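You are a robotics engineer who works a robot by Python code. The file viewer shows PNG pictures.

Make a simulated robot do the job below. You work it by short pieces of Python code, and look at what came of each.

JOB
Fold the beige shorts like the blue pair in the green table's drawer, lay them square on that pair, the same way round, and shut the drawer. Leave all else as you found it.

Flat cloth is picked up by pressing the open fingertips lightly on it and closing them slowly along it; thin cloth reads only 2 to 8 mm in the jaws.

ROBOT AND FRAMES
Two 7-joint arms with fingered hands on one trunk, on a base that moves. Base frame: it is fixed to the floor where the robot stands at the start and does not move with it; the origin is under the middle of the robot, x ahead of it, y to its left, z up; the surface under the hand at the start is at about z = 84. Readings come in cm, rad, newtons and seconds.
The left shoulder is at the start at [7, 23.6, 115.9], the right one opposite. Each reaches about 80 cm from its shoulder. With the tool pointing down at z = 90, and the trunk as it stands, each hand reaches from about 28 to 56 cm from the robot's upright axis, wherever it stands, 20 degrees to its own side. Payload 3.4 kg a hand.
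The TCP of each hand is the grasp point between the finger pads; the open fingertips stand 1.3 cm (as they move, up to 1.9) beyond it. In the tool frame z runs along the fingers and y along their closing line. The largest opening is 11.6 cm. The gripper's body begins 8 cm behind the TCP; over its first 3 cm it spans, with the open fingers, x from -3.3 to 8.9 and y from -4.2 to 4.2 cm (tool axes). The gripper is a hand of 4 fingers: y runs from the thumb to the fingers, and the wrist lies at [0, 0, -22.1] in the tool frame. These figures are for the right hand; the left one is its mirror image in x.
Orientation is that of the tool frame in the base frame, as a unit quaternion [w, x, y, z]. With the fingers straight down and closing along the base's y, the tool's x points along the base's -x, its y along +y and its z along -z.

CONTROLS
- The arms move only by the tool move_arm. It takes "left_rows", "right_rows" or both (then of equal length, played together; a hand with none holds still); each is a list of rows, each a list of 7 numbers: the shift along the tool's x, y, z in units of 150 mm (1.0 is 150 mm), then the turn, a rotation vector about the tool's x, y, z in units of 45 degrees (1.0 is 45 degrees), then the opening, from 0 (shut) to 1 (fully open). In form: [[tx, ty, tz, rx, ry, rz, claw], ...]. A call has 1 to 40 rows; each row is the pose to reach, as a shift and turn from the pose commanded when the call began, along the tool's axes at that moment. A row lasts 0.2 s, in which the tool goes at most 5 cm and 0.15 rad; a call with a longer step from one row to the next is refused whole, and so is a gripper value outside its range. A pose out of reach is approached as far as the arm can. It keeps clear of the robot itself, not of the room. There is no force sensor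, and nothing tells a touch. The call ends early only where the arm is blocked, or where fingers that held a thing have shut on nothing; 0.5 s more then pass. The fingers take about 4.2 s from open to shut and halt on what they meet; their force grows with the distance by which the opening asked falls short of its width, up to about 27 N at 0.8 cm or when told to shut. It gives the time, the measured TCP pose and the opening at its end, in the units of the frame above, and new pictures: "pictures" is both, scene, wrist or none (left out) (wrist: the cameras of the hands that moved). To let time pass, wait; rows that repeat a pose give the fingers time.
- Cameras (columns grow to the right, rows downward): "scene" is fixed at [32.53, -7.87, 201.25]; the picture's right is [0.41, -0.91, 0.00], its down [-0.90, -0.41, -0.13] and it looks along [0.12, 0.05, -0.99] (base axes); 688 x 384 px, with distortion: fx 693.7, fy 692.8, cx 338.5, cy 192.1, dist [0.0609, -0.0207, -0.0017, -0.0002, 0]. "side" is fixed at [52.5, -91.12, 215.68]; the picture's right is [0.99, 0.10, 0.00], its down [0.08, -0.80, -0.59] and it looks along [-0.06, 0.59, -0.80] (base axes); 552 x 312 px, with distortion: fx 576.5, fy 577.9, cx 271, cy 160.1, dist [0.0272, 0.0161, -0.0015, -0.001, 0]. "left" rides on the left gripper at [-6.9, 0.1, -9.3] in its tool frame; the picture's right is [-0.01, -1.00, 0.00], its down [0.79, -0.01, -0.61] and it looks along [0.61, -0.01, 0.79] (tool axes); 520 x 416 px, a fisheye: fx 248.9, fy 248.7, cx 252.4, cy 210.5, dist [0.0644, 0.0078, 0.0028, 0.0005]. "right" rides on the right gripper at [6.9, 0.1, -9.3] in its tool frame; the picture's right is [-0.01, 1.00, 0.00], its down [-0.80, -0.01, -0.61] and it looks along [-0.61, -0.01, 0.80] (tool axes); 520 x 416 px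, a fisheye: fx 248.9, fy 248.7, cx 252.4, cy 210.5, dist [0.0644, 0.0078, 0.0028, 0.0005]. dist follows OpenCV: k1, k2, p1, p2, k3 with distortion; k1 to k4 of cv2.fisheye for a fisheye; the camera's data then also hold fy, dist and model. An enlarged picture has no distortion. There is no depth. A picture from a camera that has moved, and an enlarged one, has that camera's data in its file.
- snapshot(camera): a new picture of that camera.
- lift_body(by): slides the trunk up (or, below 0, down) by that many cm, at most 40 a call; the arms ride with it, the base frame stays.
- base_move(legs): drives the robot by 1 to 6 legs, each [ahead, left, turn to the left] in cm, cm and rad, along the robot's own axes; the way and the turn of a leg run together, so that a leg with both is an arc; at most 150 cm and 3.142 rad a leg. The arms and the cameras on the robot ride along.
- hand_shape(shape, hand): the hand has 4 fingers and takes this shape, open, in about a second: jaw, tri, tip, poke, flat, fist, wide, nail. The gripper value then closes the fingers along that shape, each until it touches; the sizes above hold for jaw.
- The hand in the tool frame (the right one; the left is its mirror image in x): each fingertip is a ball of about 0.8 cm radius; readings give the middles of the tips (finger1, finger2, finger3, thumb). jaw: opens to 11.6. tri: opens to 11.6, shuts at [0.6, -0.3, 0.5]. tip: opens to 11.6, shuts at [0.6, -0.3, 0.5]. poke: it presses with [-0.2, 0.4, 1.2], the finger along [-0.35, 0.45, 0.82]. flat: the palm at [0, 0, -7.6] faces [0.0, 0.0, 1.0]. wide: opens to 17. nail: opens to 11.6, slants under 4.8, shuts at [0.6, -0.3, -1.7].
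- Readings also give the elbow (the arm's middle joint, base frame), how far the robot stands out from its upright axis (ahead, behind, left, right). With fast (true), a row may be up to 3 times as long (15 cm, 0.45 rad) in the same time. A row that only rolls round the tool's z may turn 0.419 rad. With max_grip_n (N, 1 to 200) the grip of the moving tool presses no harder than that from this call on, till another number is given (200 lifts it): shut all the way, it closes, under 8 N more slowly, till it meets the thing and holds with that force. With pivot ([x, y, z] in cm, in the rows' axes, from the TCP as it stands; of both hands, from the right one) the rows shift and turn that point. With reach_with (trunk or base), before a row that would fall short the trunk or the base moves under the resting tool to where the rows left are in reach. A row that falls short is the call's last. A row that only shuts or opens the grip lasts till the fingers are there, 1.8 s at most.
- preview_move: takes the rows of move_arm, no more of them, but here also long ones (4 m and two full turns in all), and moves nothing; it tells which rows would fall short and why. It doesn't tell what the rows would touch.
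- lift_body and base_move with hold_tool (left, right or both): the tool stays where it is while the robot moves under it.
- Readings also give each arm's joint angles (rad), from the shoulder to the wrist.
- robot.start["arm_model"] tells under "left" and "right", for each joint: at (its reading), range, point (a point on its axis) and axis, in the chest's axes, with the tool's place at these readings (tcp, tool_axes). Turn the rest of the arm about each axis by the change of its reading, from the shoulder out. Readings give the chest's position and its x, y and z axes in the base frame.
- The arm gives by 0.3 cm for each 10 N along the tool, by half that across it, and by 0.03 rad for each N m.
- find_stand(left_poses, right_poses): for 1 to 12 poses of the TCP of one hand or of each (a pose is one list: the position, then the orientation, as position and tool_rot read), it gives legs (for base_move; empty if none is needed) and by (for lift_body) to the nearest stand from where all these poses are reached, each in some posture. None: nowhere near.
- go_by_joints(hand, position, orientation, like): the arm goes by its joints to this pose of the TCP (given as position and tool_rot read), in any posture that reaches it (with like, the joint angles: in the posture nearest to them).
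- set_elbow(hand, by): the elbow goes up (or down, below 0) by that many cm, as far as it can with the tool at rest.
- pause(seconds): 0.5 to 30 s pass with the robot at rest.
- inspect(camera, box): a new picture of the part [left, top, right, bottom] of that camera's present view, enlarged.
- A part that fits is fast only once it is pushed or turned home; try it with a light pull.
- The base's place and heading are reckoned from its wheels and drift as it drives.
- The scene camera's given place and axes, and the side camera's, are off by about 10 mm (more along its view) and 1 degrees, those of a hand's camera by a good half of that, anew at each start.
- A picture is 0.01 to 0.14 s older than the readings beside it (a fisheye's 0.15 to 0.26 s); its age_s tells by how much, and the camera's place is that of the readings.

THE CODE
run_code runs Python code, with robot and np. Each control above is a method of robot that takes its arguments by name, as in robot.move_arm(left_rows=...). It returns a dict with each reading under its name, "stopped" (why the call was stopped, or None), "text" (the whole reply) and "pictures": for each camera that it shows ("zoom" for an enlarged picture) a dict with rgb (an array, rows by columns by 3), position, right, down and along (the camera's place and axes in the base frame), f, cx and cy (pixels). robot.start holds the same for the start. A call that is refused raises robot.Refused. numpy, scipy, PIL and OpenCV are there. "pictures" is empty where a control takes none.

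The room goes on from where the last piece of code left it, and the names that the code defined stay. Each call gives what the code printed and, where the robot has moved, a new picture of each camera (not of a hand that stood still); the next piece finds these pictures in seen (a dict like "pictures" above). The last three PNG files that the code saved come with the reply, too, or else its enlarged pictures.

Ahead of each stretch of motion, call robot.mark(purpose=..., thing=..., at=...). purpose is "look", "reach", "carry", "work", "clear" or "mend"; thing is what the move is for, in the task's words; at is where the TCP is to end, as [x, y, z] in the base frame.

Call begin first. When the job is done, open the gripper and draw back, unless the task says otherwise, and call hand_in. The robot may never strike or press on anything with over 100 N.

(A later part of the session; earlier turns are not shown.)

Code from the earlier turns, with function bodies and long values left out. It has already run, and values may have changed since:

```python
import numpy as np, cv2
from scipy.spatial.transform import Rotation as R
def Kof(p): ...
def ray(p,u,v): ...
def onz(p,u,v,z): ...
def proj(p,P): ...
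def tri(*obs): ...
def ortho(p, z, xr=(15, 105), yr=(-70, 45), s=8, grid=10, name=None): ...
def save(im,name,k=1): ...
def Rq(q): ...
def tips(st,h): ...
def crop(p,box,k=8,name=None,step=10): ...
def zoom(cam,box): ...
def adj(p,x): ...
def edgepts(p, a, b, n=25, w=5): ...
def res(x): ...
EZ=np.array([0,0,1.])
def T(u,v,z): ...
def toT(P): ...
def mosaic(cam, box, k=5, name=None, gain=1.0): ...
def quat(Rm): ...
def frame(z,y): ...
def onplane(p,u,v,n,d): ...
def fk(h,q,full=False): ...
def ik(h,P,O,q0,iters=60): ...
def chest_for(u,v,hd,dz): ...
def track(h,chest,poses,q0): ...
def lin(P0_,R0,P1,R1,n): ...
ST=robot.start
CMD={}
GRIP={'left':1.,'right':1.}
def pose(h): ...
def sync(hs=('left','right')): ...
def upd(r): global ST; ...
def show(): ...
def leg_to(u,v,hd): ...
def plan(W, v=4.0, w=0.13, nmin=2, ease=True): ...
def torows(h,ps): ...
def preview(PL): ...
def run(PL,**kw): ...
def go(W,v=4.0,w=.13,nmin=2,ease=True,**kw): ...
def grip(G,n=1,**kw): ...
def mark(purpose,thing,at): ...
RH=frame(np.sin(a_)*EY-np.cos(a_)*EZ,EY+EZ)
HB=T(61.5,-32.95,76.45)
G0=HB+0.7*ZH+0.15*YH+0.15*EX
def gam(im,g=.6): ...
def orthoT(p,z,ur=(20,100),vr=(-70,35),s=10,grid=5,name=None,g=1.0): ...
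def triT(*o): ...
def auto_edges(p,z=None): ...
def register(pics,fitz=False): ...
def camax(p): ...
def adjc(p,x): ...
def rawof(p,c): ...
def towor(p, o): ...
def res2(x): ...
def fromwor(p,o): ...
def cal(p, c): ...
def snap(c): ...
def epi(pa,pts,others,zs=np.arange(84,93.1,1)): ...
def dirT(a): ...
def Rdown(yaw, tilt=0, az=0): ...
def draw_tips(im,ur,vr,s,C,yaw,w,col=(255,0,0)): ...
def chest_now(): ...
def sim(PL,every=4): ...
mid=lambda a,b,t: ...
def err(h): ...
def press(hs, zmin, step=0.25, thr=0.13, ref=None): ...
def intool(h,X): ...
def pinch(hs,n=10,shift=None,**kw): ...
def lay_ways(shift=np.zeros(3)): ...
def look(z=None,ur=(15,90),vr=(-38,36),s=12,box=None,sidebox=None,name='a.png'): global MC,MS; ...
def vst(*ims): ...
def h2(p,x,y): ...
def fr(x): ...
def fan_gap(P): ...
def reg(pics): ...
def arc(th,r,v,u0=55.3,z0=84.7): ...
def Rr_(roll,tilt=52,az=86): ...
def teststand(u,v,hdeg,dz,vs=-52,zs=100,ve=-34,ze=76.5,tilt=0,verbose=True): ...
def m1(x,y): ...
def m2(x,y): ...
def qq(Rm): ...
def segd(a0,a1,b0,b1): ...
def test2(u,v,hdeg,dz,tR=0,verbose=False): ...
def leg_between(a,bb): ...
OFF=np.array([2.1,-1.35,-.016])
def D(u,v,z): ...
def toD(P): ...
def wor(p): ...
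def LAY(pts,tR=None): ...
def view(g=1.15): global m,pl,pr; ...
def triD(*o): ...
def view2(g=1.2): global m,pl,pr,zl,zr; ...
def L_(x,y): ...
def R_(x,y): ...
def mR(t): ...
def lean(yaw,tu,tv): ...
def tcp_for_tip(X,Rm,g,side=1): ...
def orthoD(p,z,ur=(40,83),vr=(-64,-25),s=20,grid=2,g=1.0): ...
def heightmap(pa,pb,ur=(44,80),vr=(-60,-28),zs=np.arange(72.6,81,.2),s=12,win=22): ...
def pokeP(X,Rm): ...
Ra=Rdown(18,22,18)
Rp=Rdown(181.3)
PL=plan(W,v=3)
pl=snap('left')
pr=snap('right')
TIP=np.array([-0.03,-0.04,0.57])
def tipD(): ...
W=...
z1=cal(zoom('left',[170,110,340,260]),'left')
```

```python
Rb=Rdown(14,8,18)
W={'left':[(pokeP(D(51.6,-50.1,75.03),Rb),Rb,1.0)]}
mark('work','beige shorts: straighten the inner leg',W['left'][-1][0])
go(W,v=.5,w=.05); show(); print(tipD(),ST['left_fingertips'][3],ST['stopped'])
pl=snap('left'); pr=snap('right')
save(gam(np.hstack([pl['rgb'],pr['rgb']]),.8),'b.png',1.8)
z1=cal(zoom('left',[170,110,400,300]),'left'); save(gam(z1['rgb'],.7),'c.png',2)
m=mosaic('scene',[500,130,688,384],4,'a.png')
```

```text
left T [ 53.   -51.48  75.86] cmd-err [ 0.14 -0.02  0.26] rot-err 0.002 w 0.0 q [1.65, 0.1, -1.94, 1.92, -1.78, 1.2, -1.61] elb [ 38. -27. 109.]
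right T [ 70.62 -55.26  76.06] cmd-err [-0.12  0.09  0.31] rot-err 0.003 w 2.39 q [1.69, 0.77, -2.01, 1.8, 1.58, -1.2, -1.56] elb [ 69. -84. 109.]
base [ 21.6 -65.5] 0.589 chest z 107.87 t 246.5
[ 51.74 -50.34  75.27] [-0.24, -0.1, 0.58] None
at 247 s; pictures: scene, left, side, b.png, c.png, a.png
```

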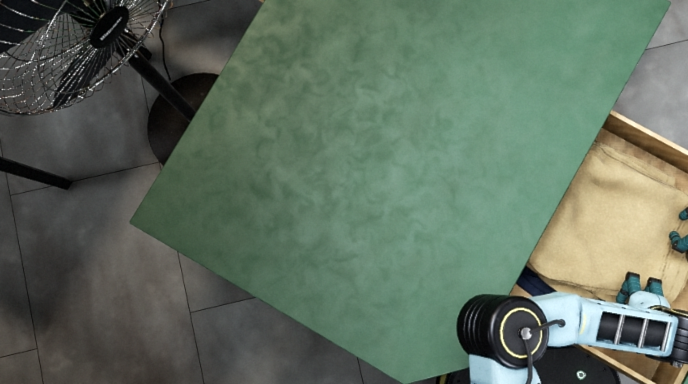

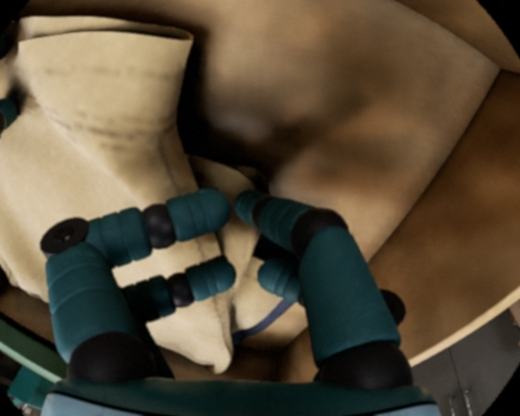

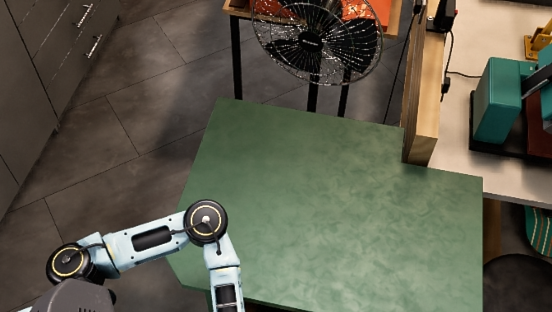

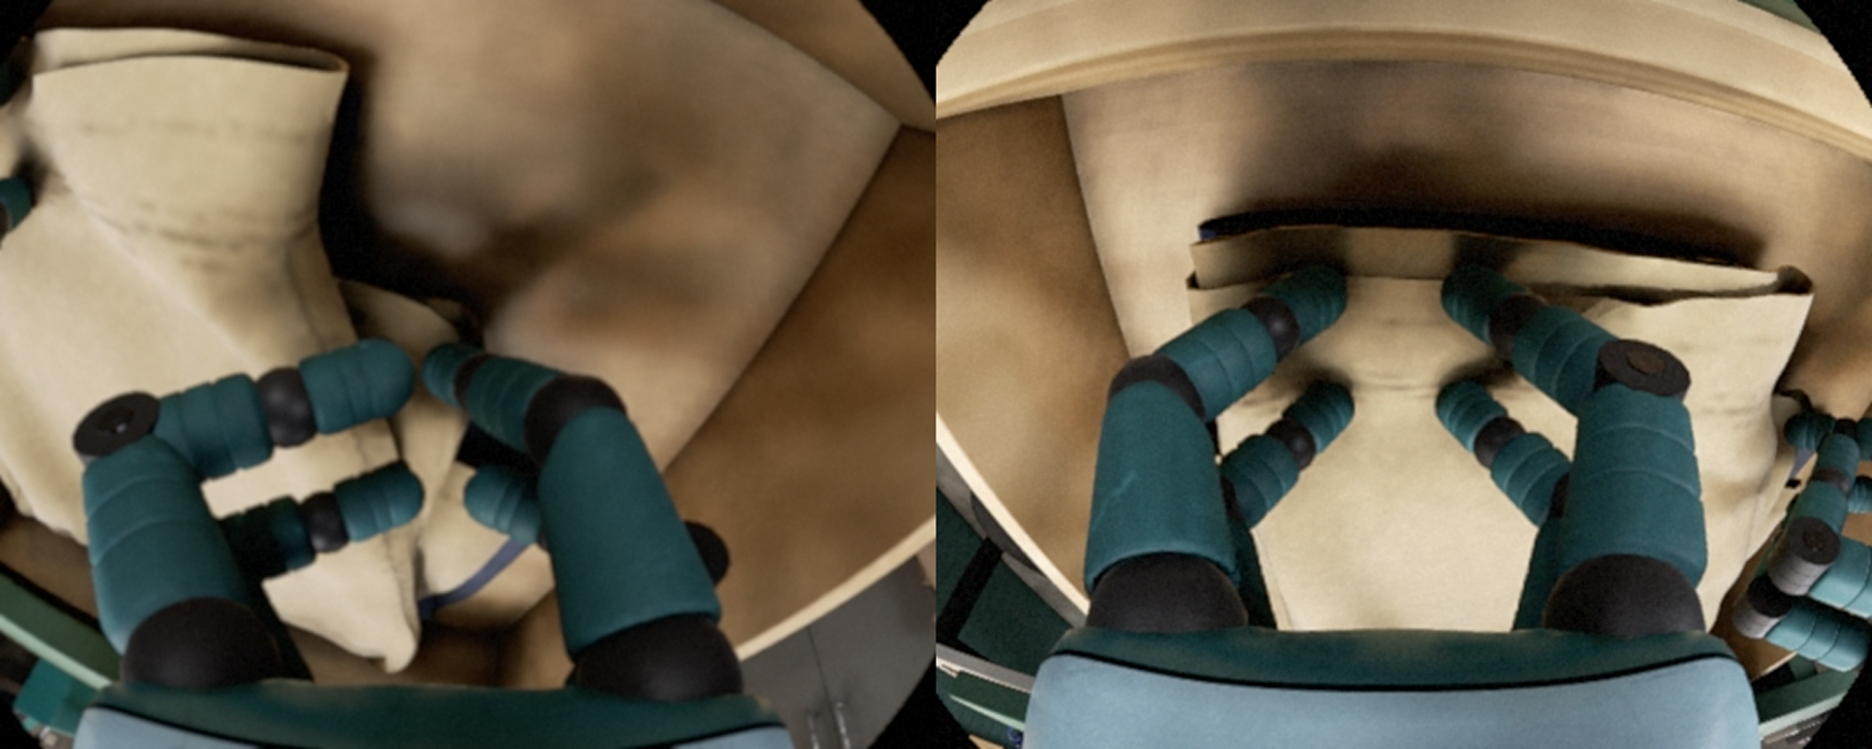

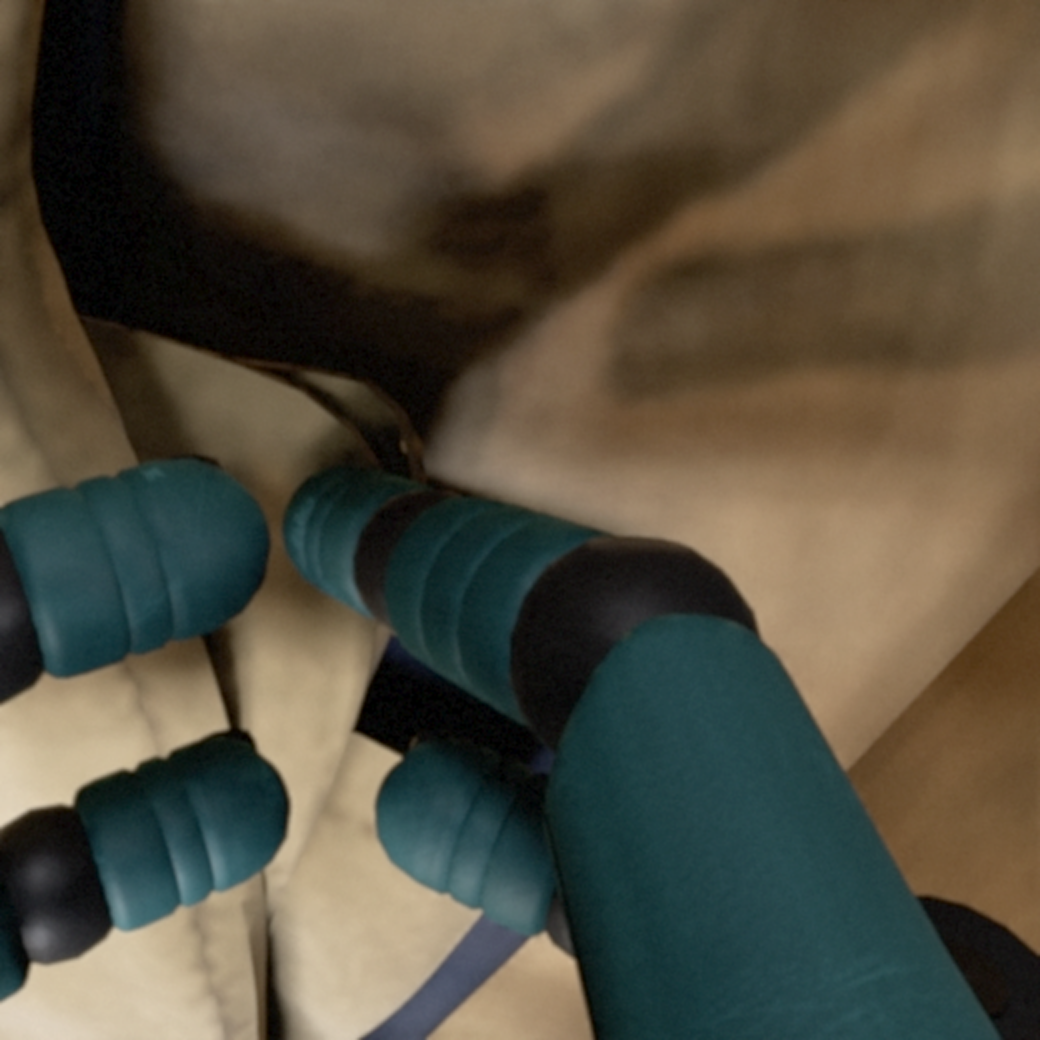

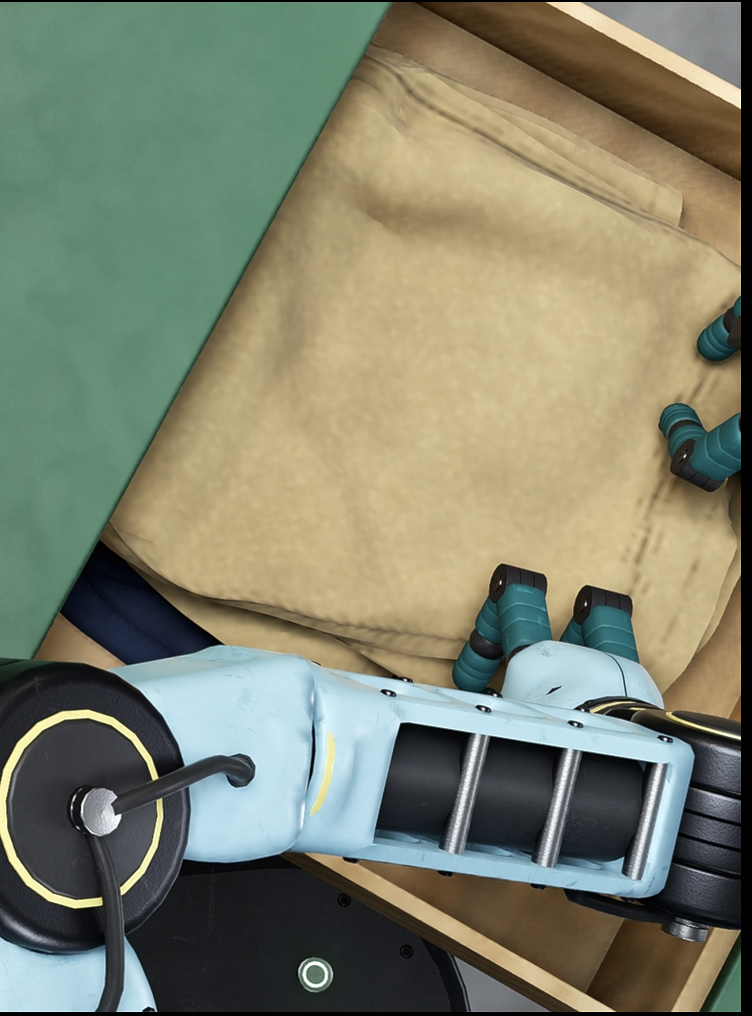

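```python
Rc=Rdown(8,14,188)
W={'left':[(pokeP(D(48.5,-49.3,75.0),Rc),Rc,1.0)]}
PL=plan(W,v=.5,w=.06); preview(PL)
mark('work','beige shorts: straighten the inner leg',W['left'][-1][0])
run(PL); show(); print(tipD(),ST['left_fingertips'][3],ST['stopped'])
pl=snap('left'); pr=snap('right')
save(gam(np.hstack([pl['rgb'],pr['rgb']]),.8),'b.png',1.8)
z1=cal(zoom('left',[170,110,400,300]),'left'); save(gam(z1['rgb'],.7),'c.png',2)
m=mosaic('scene',[500,130,688,384],4,'a.png')
```

```text
every row is in reach
left fingertips at the last pose, as now bent (base frame): [[45.3, -58.1, 77.3], [45.1, -54.3, 77.3], [42.7, -54.3, 77.9], [43.2, -56.4, 75.0]]
left T [ 50.08 -50.58  75.71] cmd-err [ 0.1  -0.02  0.17] rot-err 0.004 w 0.0 q [1.56, 0.11, -1.88, 1.7, -1.4, 1.36, -2.04] elb [ 38. -27. 107.]
right T [ 70.6  -55.23  76.06] cmd-err [-0.14  0.12  0.31] rot-err 0.002 w 2.39 q [1.69, 0.77, -2.01, 1.8, 1.57, -1.2, -1.56] elb [ 69. -84. 109.]
base [ 21.6 -65.5] 0.589 chest z 107.87 t 249.0
[ 48.57 -49.53  75.17] [-0.24, -0.1, 0.58] None
at 249 s; pictures: scene, left, side, b.png, c.png, a.png
```

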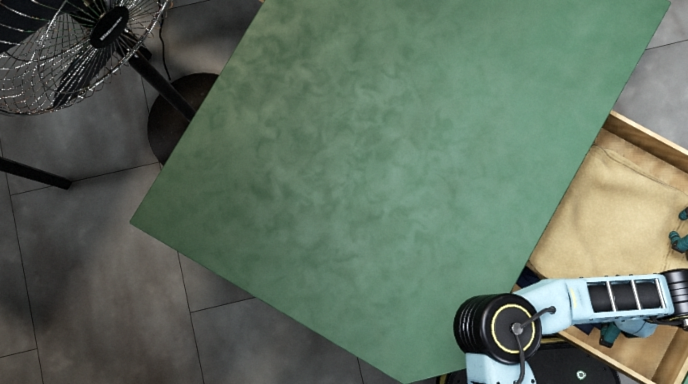

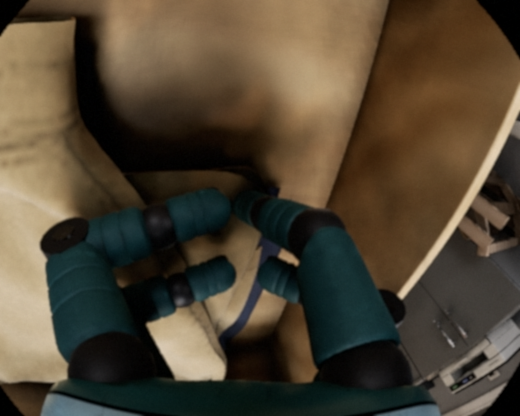

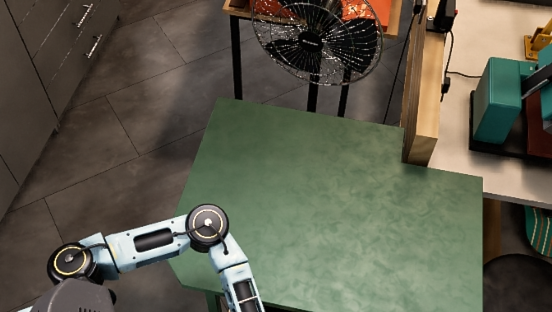

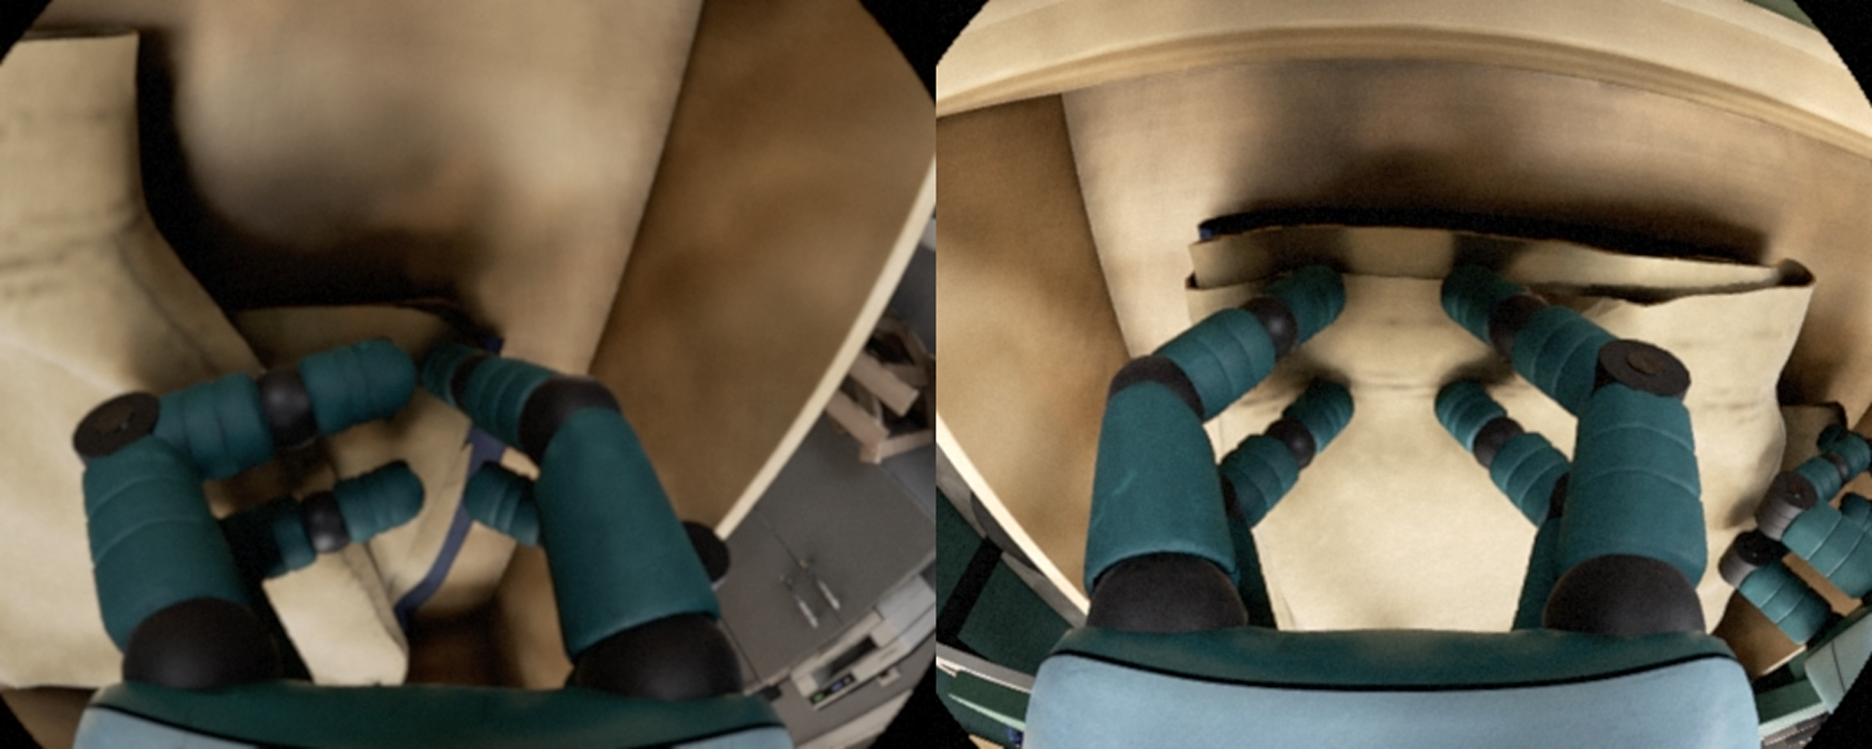

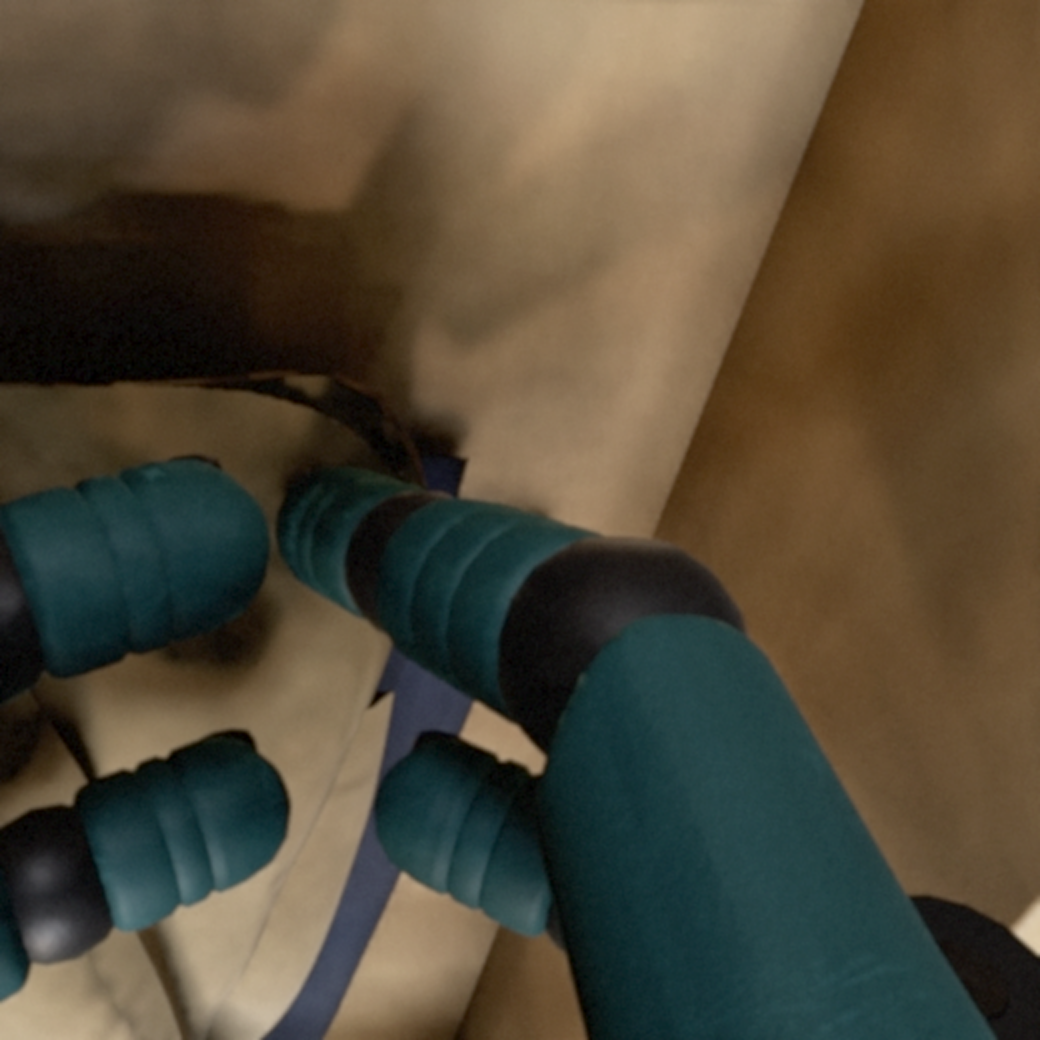

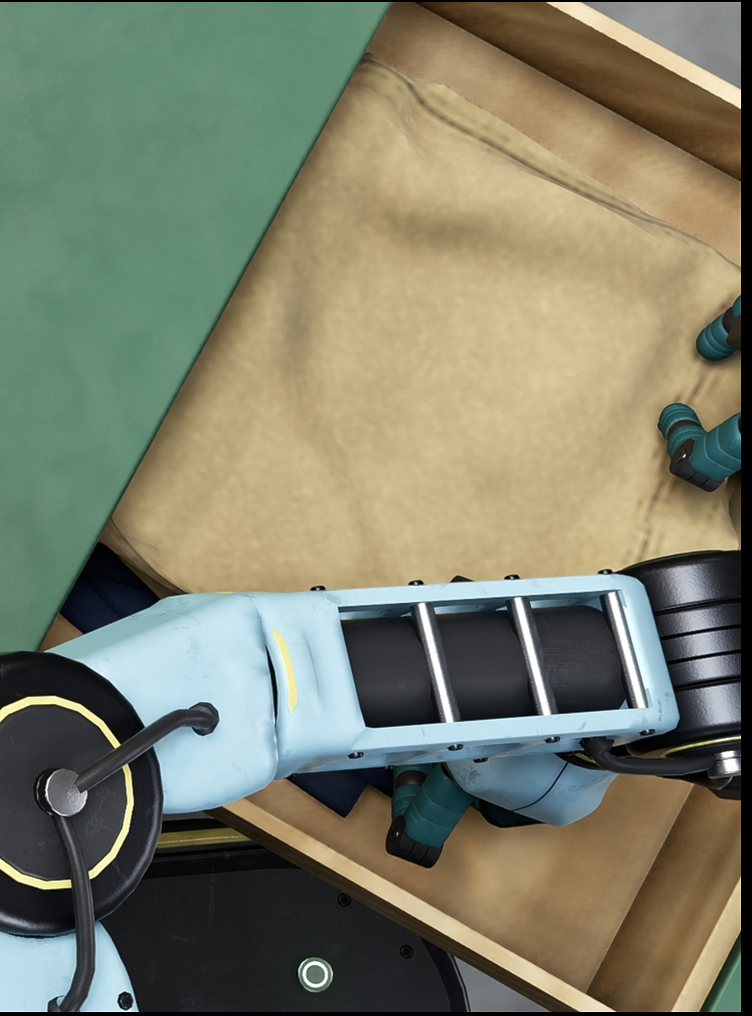

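```python
print('RH axes',toT(RH.as_matrix().T).round(2),'G0',toT(G0).round(2),'HB',toT(HB).round(2))
RHd=R.from_euler('z',OFF[2])*RH
RHf=RHd*R.from_euler('z',np.pi)
bT=toT(np.r_[ST['robot x, y, heading'][:2],0]); ch=chest_for(bT[0],bT[1],ST['robot x, y, heading'][2],-8)
g0=toT(G0)+[.15,.07,0]
for nm,Rx in (('RH',RHd),('flip',RHf)):
    Z=Rx.apply([0,0,1]); Go=D(g0[0],g0[1]-34.5,g0[2]); Gs=D(*g0)
    poses=lin(D(69.5,-53.7,90),Rp,Go-7*Z+4*EZ,Rx,10)+lin(Go-7*Z+4*EZ,Rx,Go,Rx,3)+lin(Go,Rx,Gs,Rx,6)
    o=track('right',ch,poses,ST['right_joint angles']); print(nm)
    for i in (4,9,12,15,18): print('  ',o[i][0].round(2),round(o[i][1],2),toD(o[i][2]).round(),round(o[i][3],1))
```

```text
RH axes [[-1.   -0.    0.  ]
 [-0.    0.57  0.82]
 [-0.    0.82 -0.57]] G0 [ 61.65 -32.29  76.17] HB [ 61.5  -32.95  76.45]
RH
   [ 1.86  1.57 -1.92  2.2   1.92 -1.16 -1.28] 0.0 [  58. -101.  108.] 31.3
   [ 1.75  2.39 -2.1   2.38  2.12 -0.93 -1.31] 0.0 [  37. -107.  103.] 26.9
   [ 1.85  2.08 -2.52  2.27  2.03 -0.54 -1.34] 0.0 [  45. -106.  102.] 29.6
   [ 1.65  1.13 -2.38  2.19  2.81  0.18 -1.57] 0.01 [ 64. -92. 107.] 31.7
   [ 1.69  0.42 -2.34  1.75  2.81  0.28 -1.05] 0.01 [ 66. -73. 109.] 41.5
flip
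   [ 1.99  1.66 -2.04  2.46  1.43 -1.09 -2.47] 1.42 [  56. -102.  107.] 24.8
   [-0.08  2.38 -1.05  2.38  0.81  0.77 -2.87] 0.01 [ 54. -95. 126.] 26.9
   [-0.16  1.92 -0.86  2.27  0.79  0.39 -2.95] 0.01 [  57. -100.  115.] 29.6
   [-1.1   2.44  0.24  2.19 -1.06 -0.51 -0.5 ] 0.02 [ 66. -82. 115.] 31.7
   [-1.1   2.52  0.6   2.11 -0.36 -0.3  -0.98] 10.01 [ 66. -80. 116.] 33.6
at 249 s; pictures: none, as the robot has not moved
```

```python
Rrest=Rdown(10,10,20); Rm1=Rdown(180.5,18,90)
W={'left':[(CMD['left'][0]+4.5*EZ,Rc,1.0),(D(46.5,-46,89),mid(Rc,Rrest,.5),1.0),(D(41,-42,98),Rrest,1.0)],
   'right':[(CMD['right'][0]+4*EZ,Rp,.2),(D(67.5,-55.5,86.5),mid(Rp,Rm1,.4),.2),(D(64,-61,89),Rm1,.2)]}
PL=plan(W,v=3); preview(PL)
mark('clear','beige shorts: lift the hands off',W['left'][-1][0])
run(PL); show(); print(ST['stopped'])
zl=cal(zoom('left',[60,0,300,220]),'left'); zr=cal(zoom('right',[100,60,440,300]),'right')
m=mosaic('scene',[500,130,688,384],4)
save(np.hstack([orthoD(zl,75.6,g=.9),orthoD(m,75.6)]),'a.png')
save(gam(np.hstack([zl['rgb'],zr['rgb']]),.9),'c.png',1.8)
```

```text
every row is in reach
left fingertips at the last pose, as now bent (base frame): [[37.9, -49.9, 100.2], [37.6, -46.1, 100.3], [35.1, -46.2, 99.9], [37.0, -48.0, 97.4]]
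right fingertips at the last pose, as now bent (base frame): [[54.9, -71.3, 87.9], [55.3, -67.7, 89.1], [59.2, -68.2, 89.1], [58.8, -71.8, 87.9]]
left T [ 42.4  -43.18  98.05] cmd-err [-0.03  0.02  0.05] rot-err 0.004 w 0.0 q [2.03, 0.69, -1.47, 2.39, -1.22, 1.56, -1.84] elb [ 23. -18. 118.]
right T [ 65.11 -62.47  88.95] cmd-err [-0.02  0.1  -0.05] rot-err 0.002 w 2.19 q [1.94, 1.41, -1.86, 2.39, 1.66, -1.26, -1.6] elb [  62. -100.  110.]
base [ 21.6 -65.5] 0.589 chest z 107.91 t 251.9
None
at 252 s; pictures: scene, right, left, side, a.png, c.png
```

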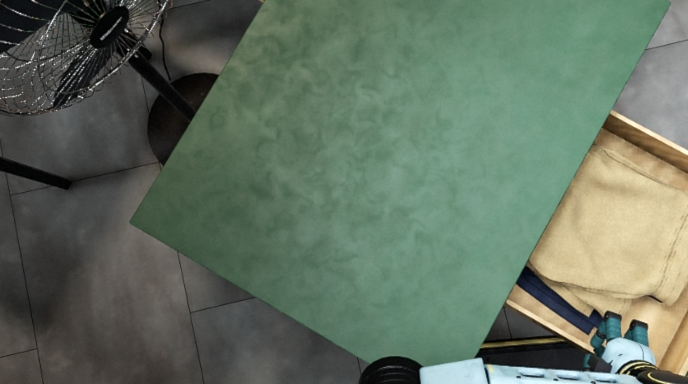

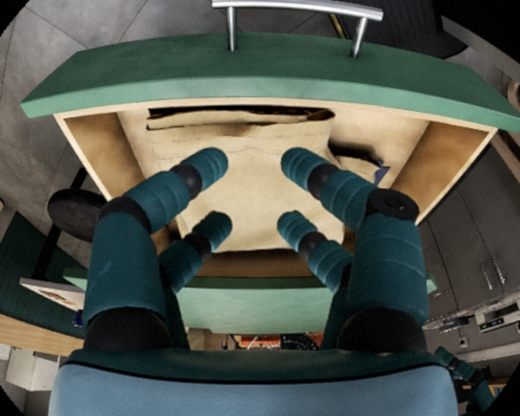

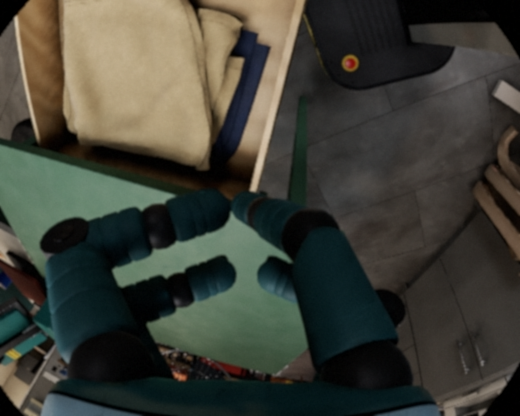

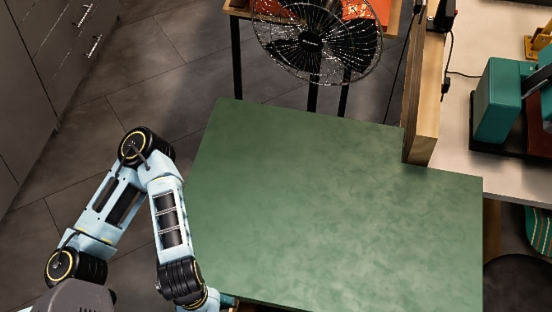

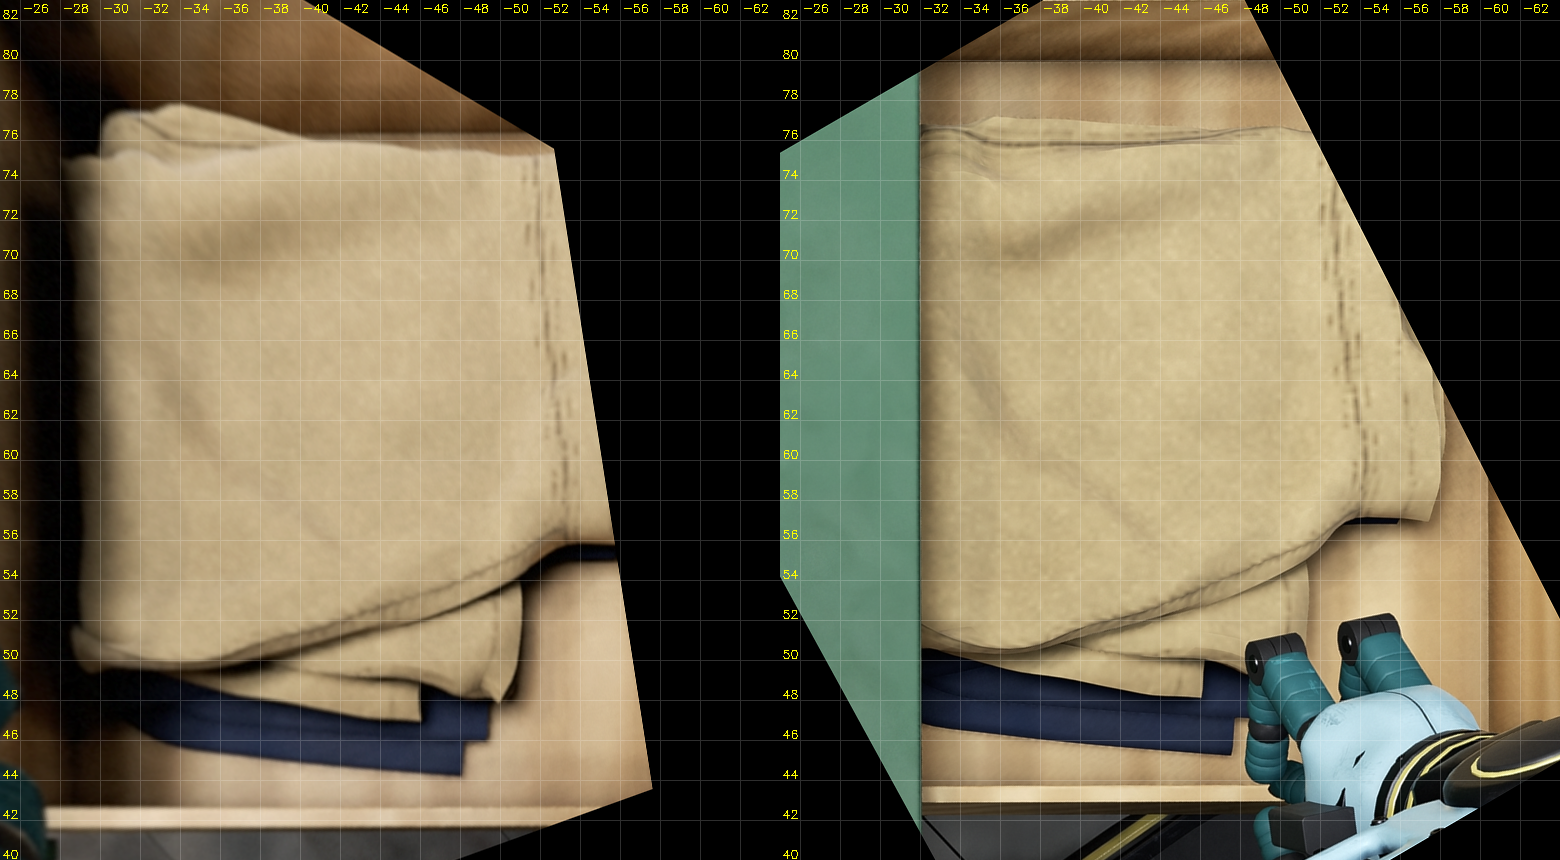

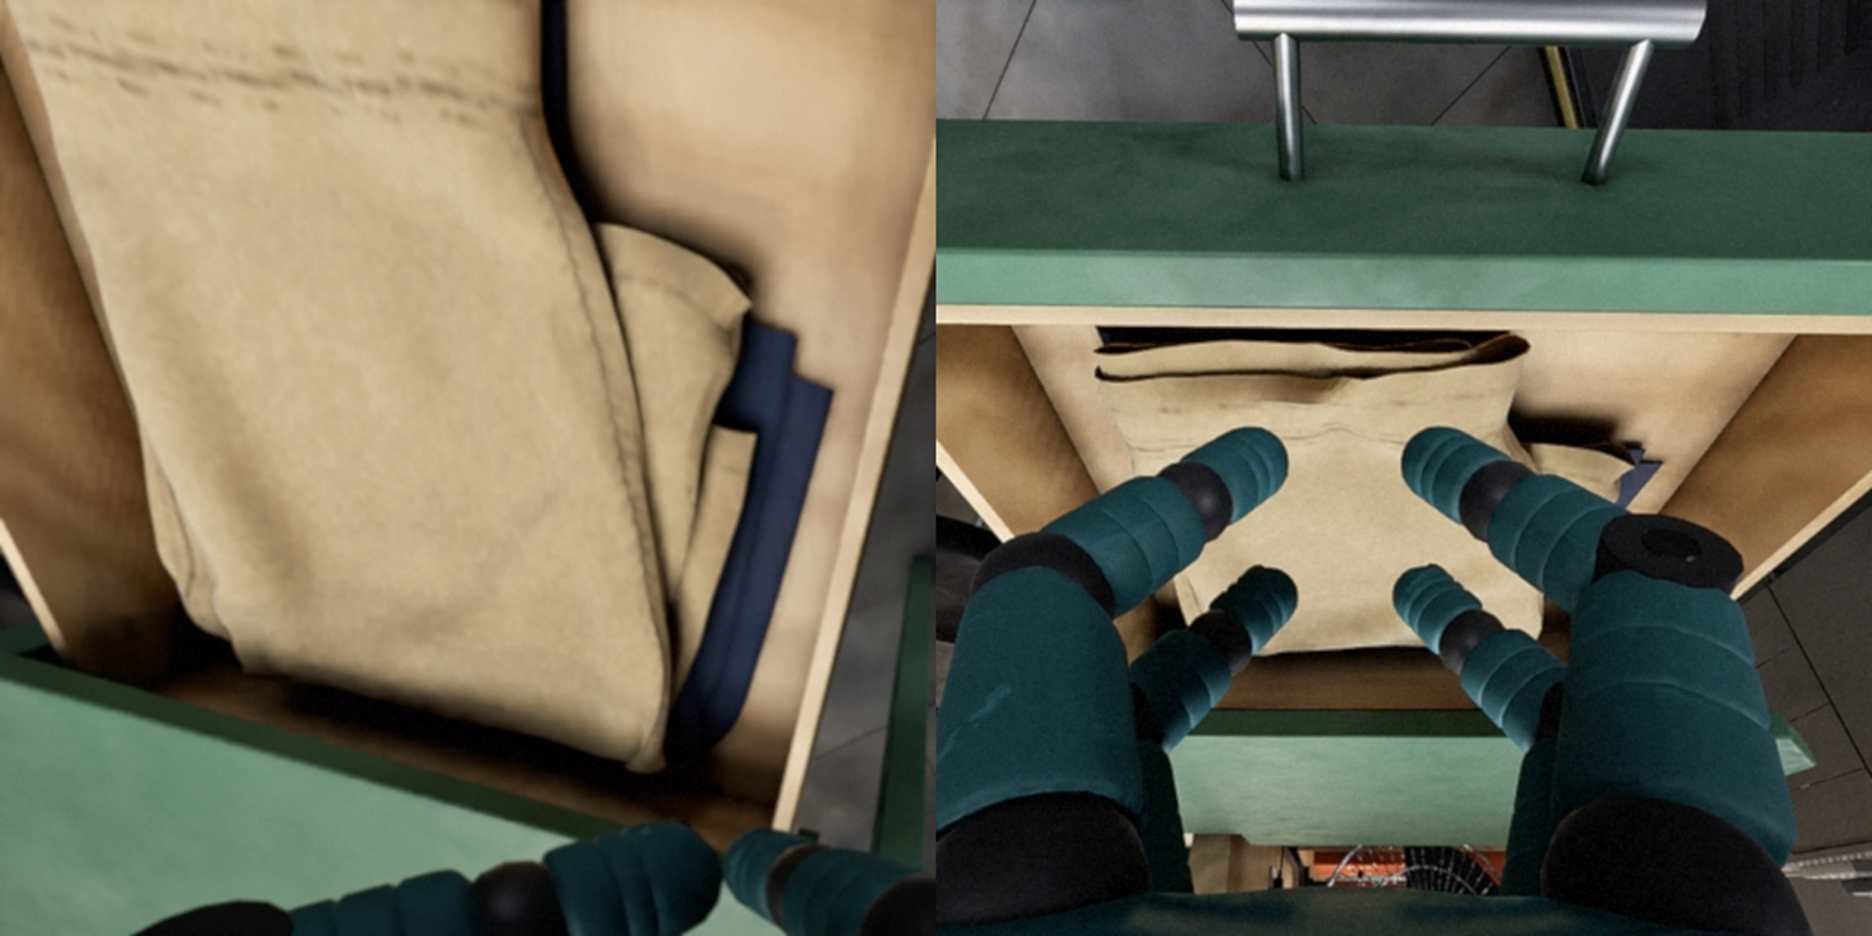

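```python
z5=cal(zoom('right',[190,0,410,80]),'right'); save(gam(z5['rgb'],.9),'a.png',2)
zz=zr
def R2(x,y): return (zz,(x-936)/1.8,y/1.8)
print('posts at panel',[toD(onz(*R2(*p),76.45)).round(2).tolist() for p in ((1292,176),(1594,179))])
print('bar',[toD(onz(*R2(*p),76.45)).round(2).tolist() for p in ((1235,12),(1703,17))])
print('panel top outer',[toD(onz(*R2(*p),81.2)).round(2).tolist() for p in ((1100,249),(1700,257))])
Rq_=Rdown(197,35,107)
low=Rq_.apply([1.88,0,.4]); up=Rq_.apply([-1.9,0,.4]); print('low',toT(low).round(2),'up',toT(up).round(2))
def pushP(v,z=76.45,u=62.0): return D(u,v,z)-low
W={'right':[(pushP(-69.3,83),mid(Rm1,Rq_,.8),.05),(pushP(-71,78.5),Rq_,0),(pushP(-70,76.5),Rq_,0)]}
PL=plan(W,v=3); preview(PL); sim(PL,2)
o=track('right',ch,[(pushP(v),Rq_) for v in (-70,-60,-50,-40,-34)],ST['right_joint angles'])
for x in o: print(x[0].round(2),round(x[1],2),toD(x[2]).round(),round(x[3],1))
```

```text
posts at panel [[65.68, -63.8, 76.45], [56.03, -63.86, 76.45]]
bar [[66.95, -67.44, 76.45], [54.65, -67.53, 76.45]]
panel top outer [[70.57, -63.68, 81.2], [54.4, -63.72, 81.2]]
low [ 0.38 -1.25 -1.41] up [-0.52  1.71  0.76]
every row is in reach
right fingertips at the last pose, as now bent (base frame): [[51.8, -78.9, 76.4], [51.3, -75.8, 78.6], [55.2, -75.1, 78.6], [55.8, -78.2, 76.4]]
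right 1 [ 64. -66.  88.] [ 1.91  1.65 -1.89  2.46  1.68 -1.21 -1.85] err 0.04 elb [  57. -104.  107.] 25
right 3 [ 63. -70.  84.] [ 1.84  1.95 -2.01  2.45  1.75 -1.11 -2.37] err 0.01 elb [  50. -107.  105.] 25
right 5 [ 63. -71.  79.] [ 1.78  1.95 -2.17  2.35  1.75 -0.97 -2.6 ] err 0.0 elb [  49. -107.  105.] 28
right 6 [ 63. -70.  78.] [ 1.78  1.9  -2.21  2.34  1.74 -0.92 -2.59] err 0.0 elb [  51. -107.  105.] 28
[ 1.72  1.89 -2.15  2.32  1.77 -0.9  -2.61] 0.0 [  50. -105.  105.] 28.4
[ 1.75  1.44 -2.2   2.26  1.67 -0.68 -2.21] 0.0 [ 60. -99. 107.] 29.8
[ 1.73  1.01 -2.15  2.08  1.64 -0.55 -1.92] 0.01 [ 66. -88. 109.] 34.2
[ 1.66  0.64 -2.05  1.79  1.72 -0.54 -1.84] 0.0 [ 67. -78. 109.] 40.7
[ 1.6   0.45 -1.98  1.56  1.8  -0.58 -1.88] 0.0 [ 66. -73. 108.] 45.2
at 252 s; pictures: scene, side, a.png
```

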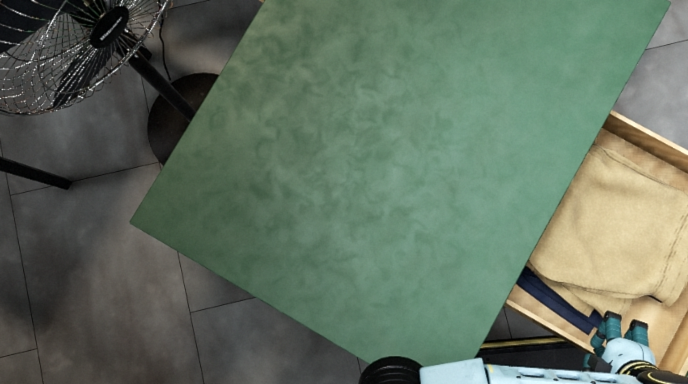

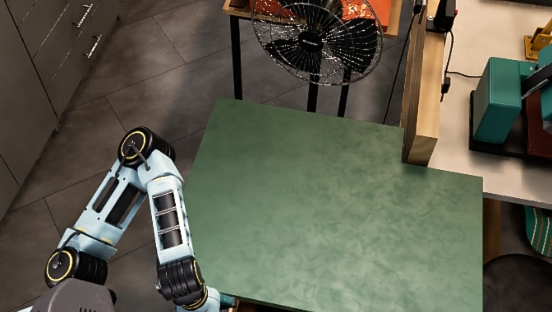

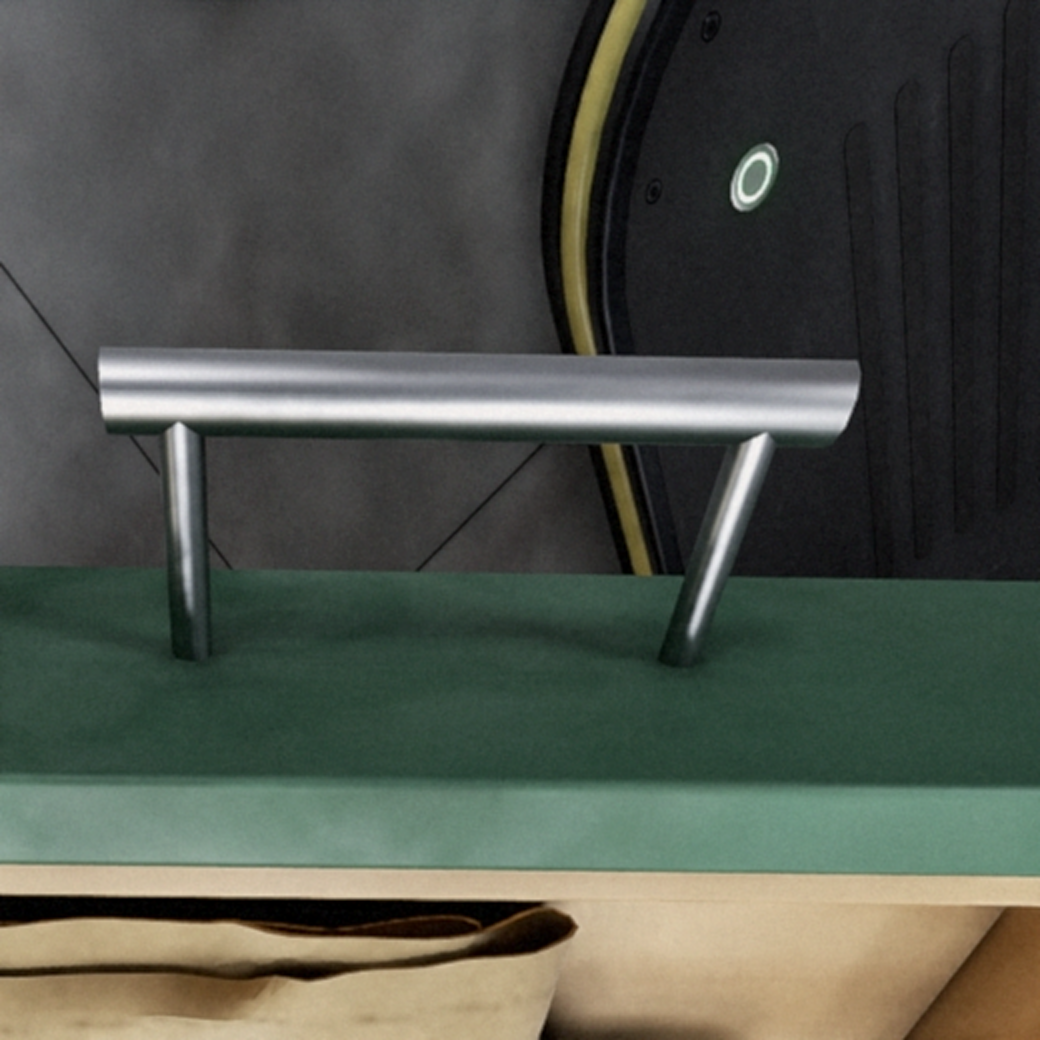

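```python
def pushP(v,z=76.4,u=61.3): return D(u,v,z)-low
W={'right':[(pushP(-69.3,83,62.5),mid(Rm1,Rq_,.8),.08),(pushP(-70.8,78.5,61.8),Rq_,.05),(pushP(-69.8),Rq_,.05)]}
mark('reach','drawer handle',W['right'][-1][0])
go(W,v=2.6); show(); print(ST['stopped'])
pr=snap('right'); save(gam(pr['rgb'],.9),'a.png',1.6)
vs=np.cumsum(np.r_[-69.8,.5,.6,.9,1.4,2,2.5,[2.8]*7,2.3,1.7,1.2,.8,.5])[1:]; print(vs[-1])
PL={'right':[(pushP(v),Rq_,.05) for v in vs]}
assert ST['stopped'] is None and np.abs(err('right')).max()<.3
mark('work','shut the drawer',PL['right'][-1][0])
run(PL); show(); print(ST['stopped'])
pr=snap('right'); pl=snap('left'); save(gam(np.hstack([pl['rgb'],pr['rgb']]),.8),'b.png',1.8)
```

```text
left T [ 42.41 -43.2   98.04] cmd-err [-0.02  0.    0.04] rot-err 0.004 w 0.0 q [2.03, 0.69, -1.47, 2.39, -1.22, 1.56, -1.84] elb [ 23. -18. 118.]
right T [ 61.86 -70.02  77.7 ] cmd-err [-0.04  0.05 -0.11] rot-err 0.003 w 0.67 q [1.76, 1.92, -2.21, 2.37, 1.71, -0.9, -2.56] elb [  50. -107.  105.]
base [ 21.6 -65.5] 0.589 chest z 107.81 t 254.0
None
-35.80000000000001
left T [ 42.38 -43.16  98.01] cmd-err [-0.05  0.04  0.01] rot-err 0.004 w 0.0 q [2.03, 0.69, -1.47, 2.39, -1.22, 1.56, -1.83] elb [ 23. -18. 118.]
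right T [ 62.4  -35.96  77.7 ] cmd-err [-0.04  0.11 -0.11] rot-err 0.005 w 0.62 q [1.55, 0.52, -1.91, 1.66, 1.64, -0.62, -1.76] elb [ 68. -77. 106.]
base [ 21.6 -65.5] 0.589 chest z 107.95 t 258.0
None
at 258 s; pictures: scene, right, side, a.png, b.png
```

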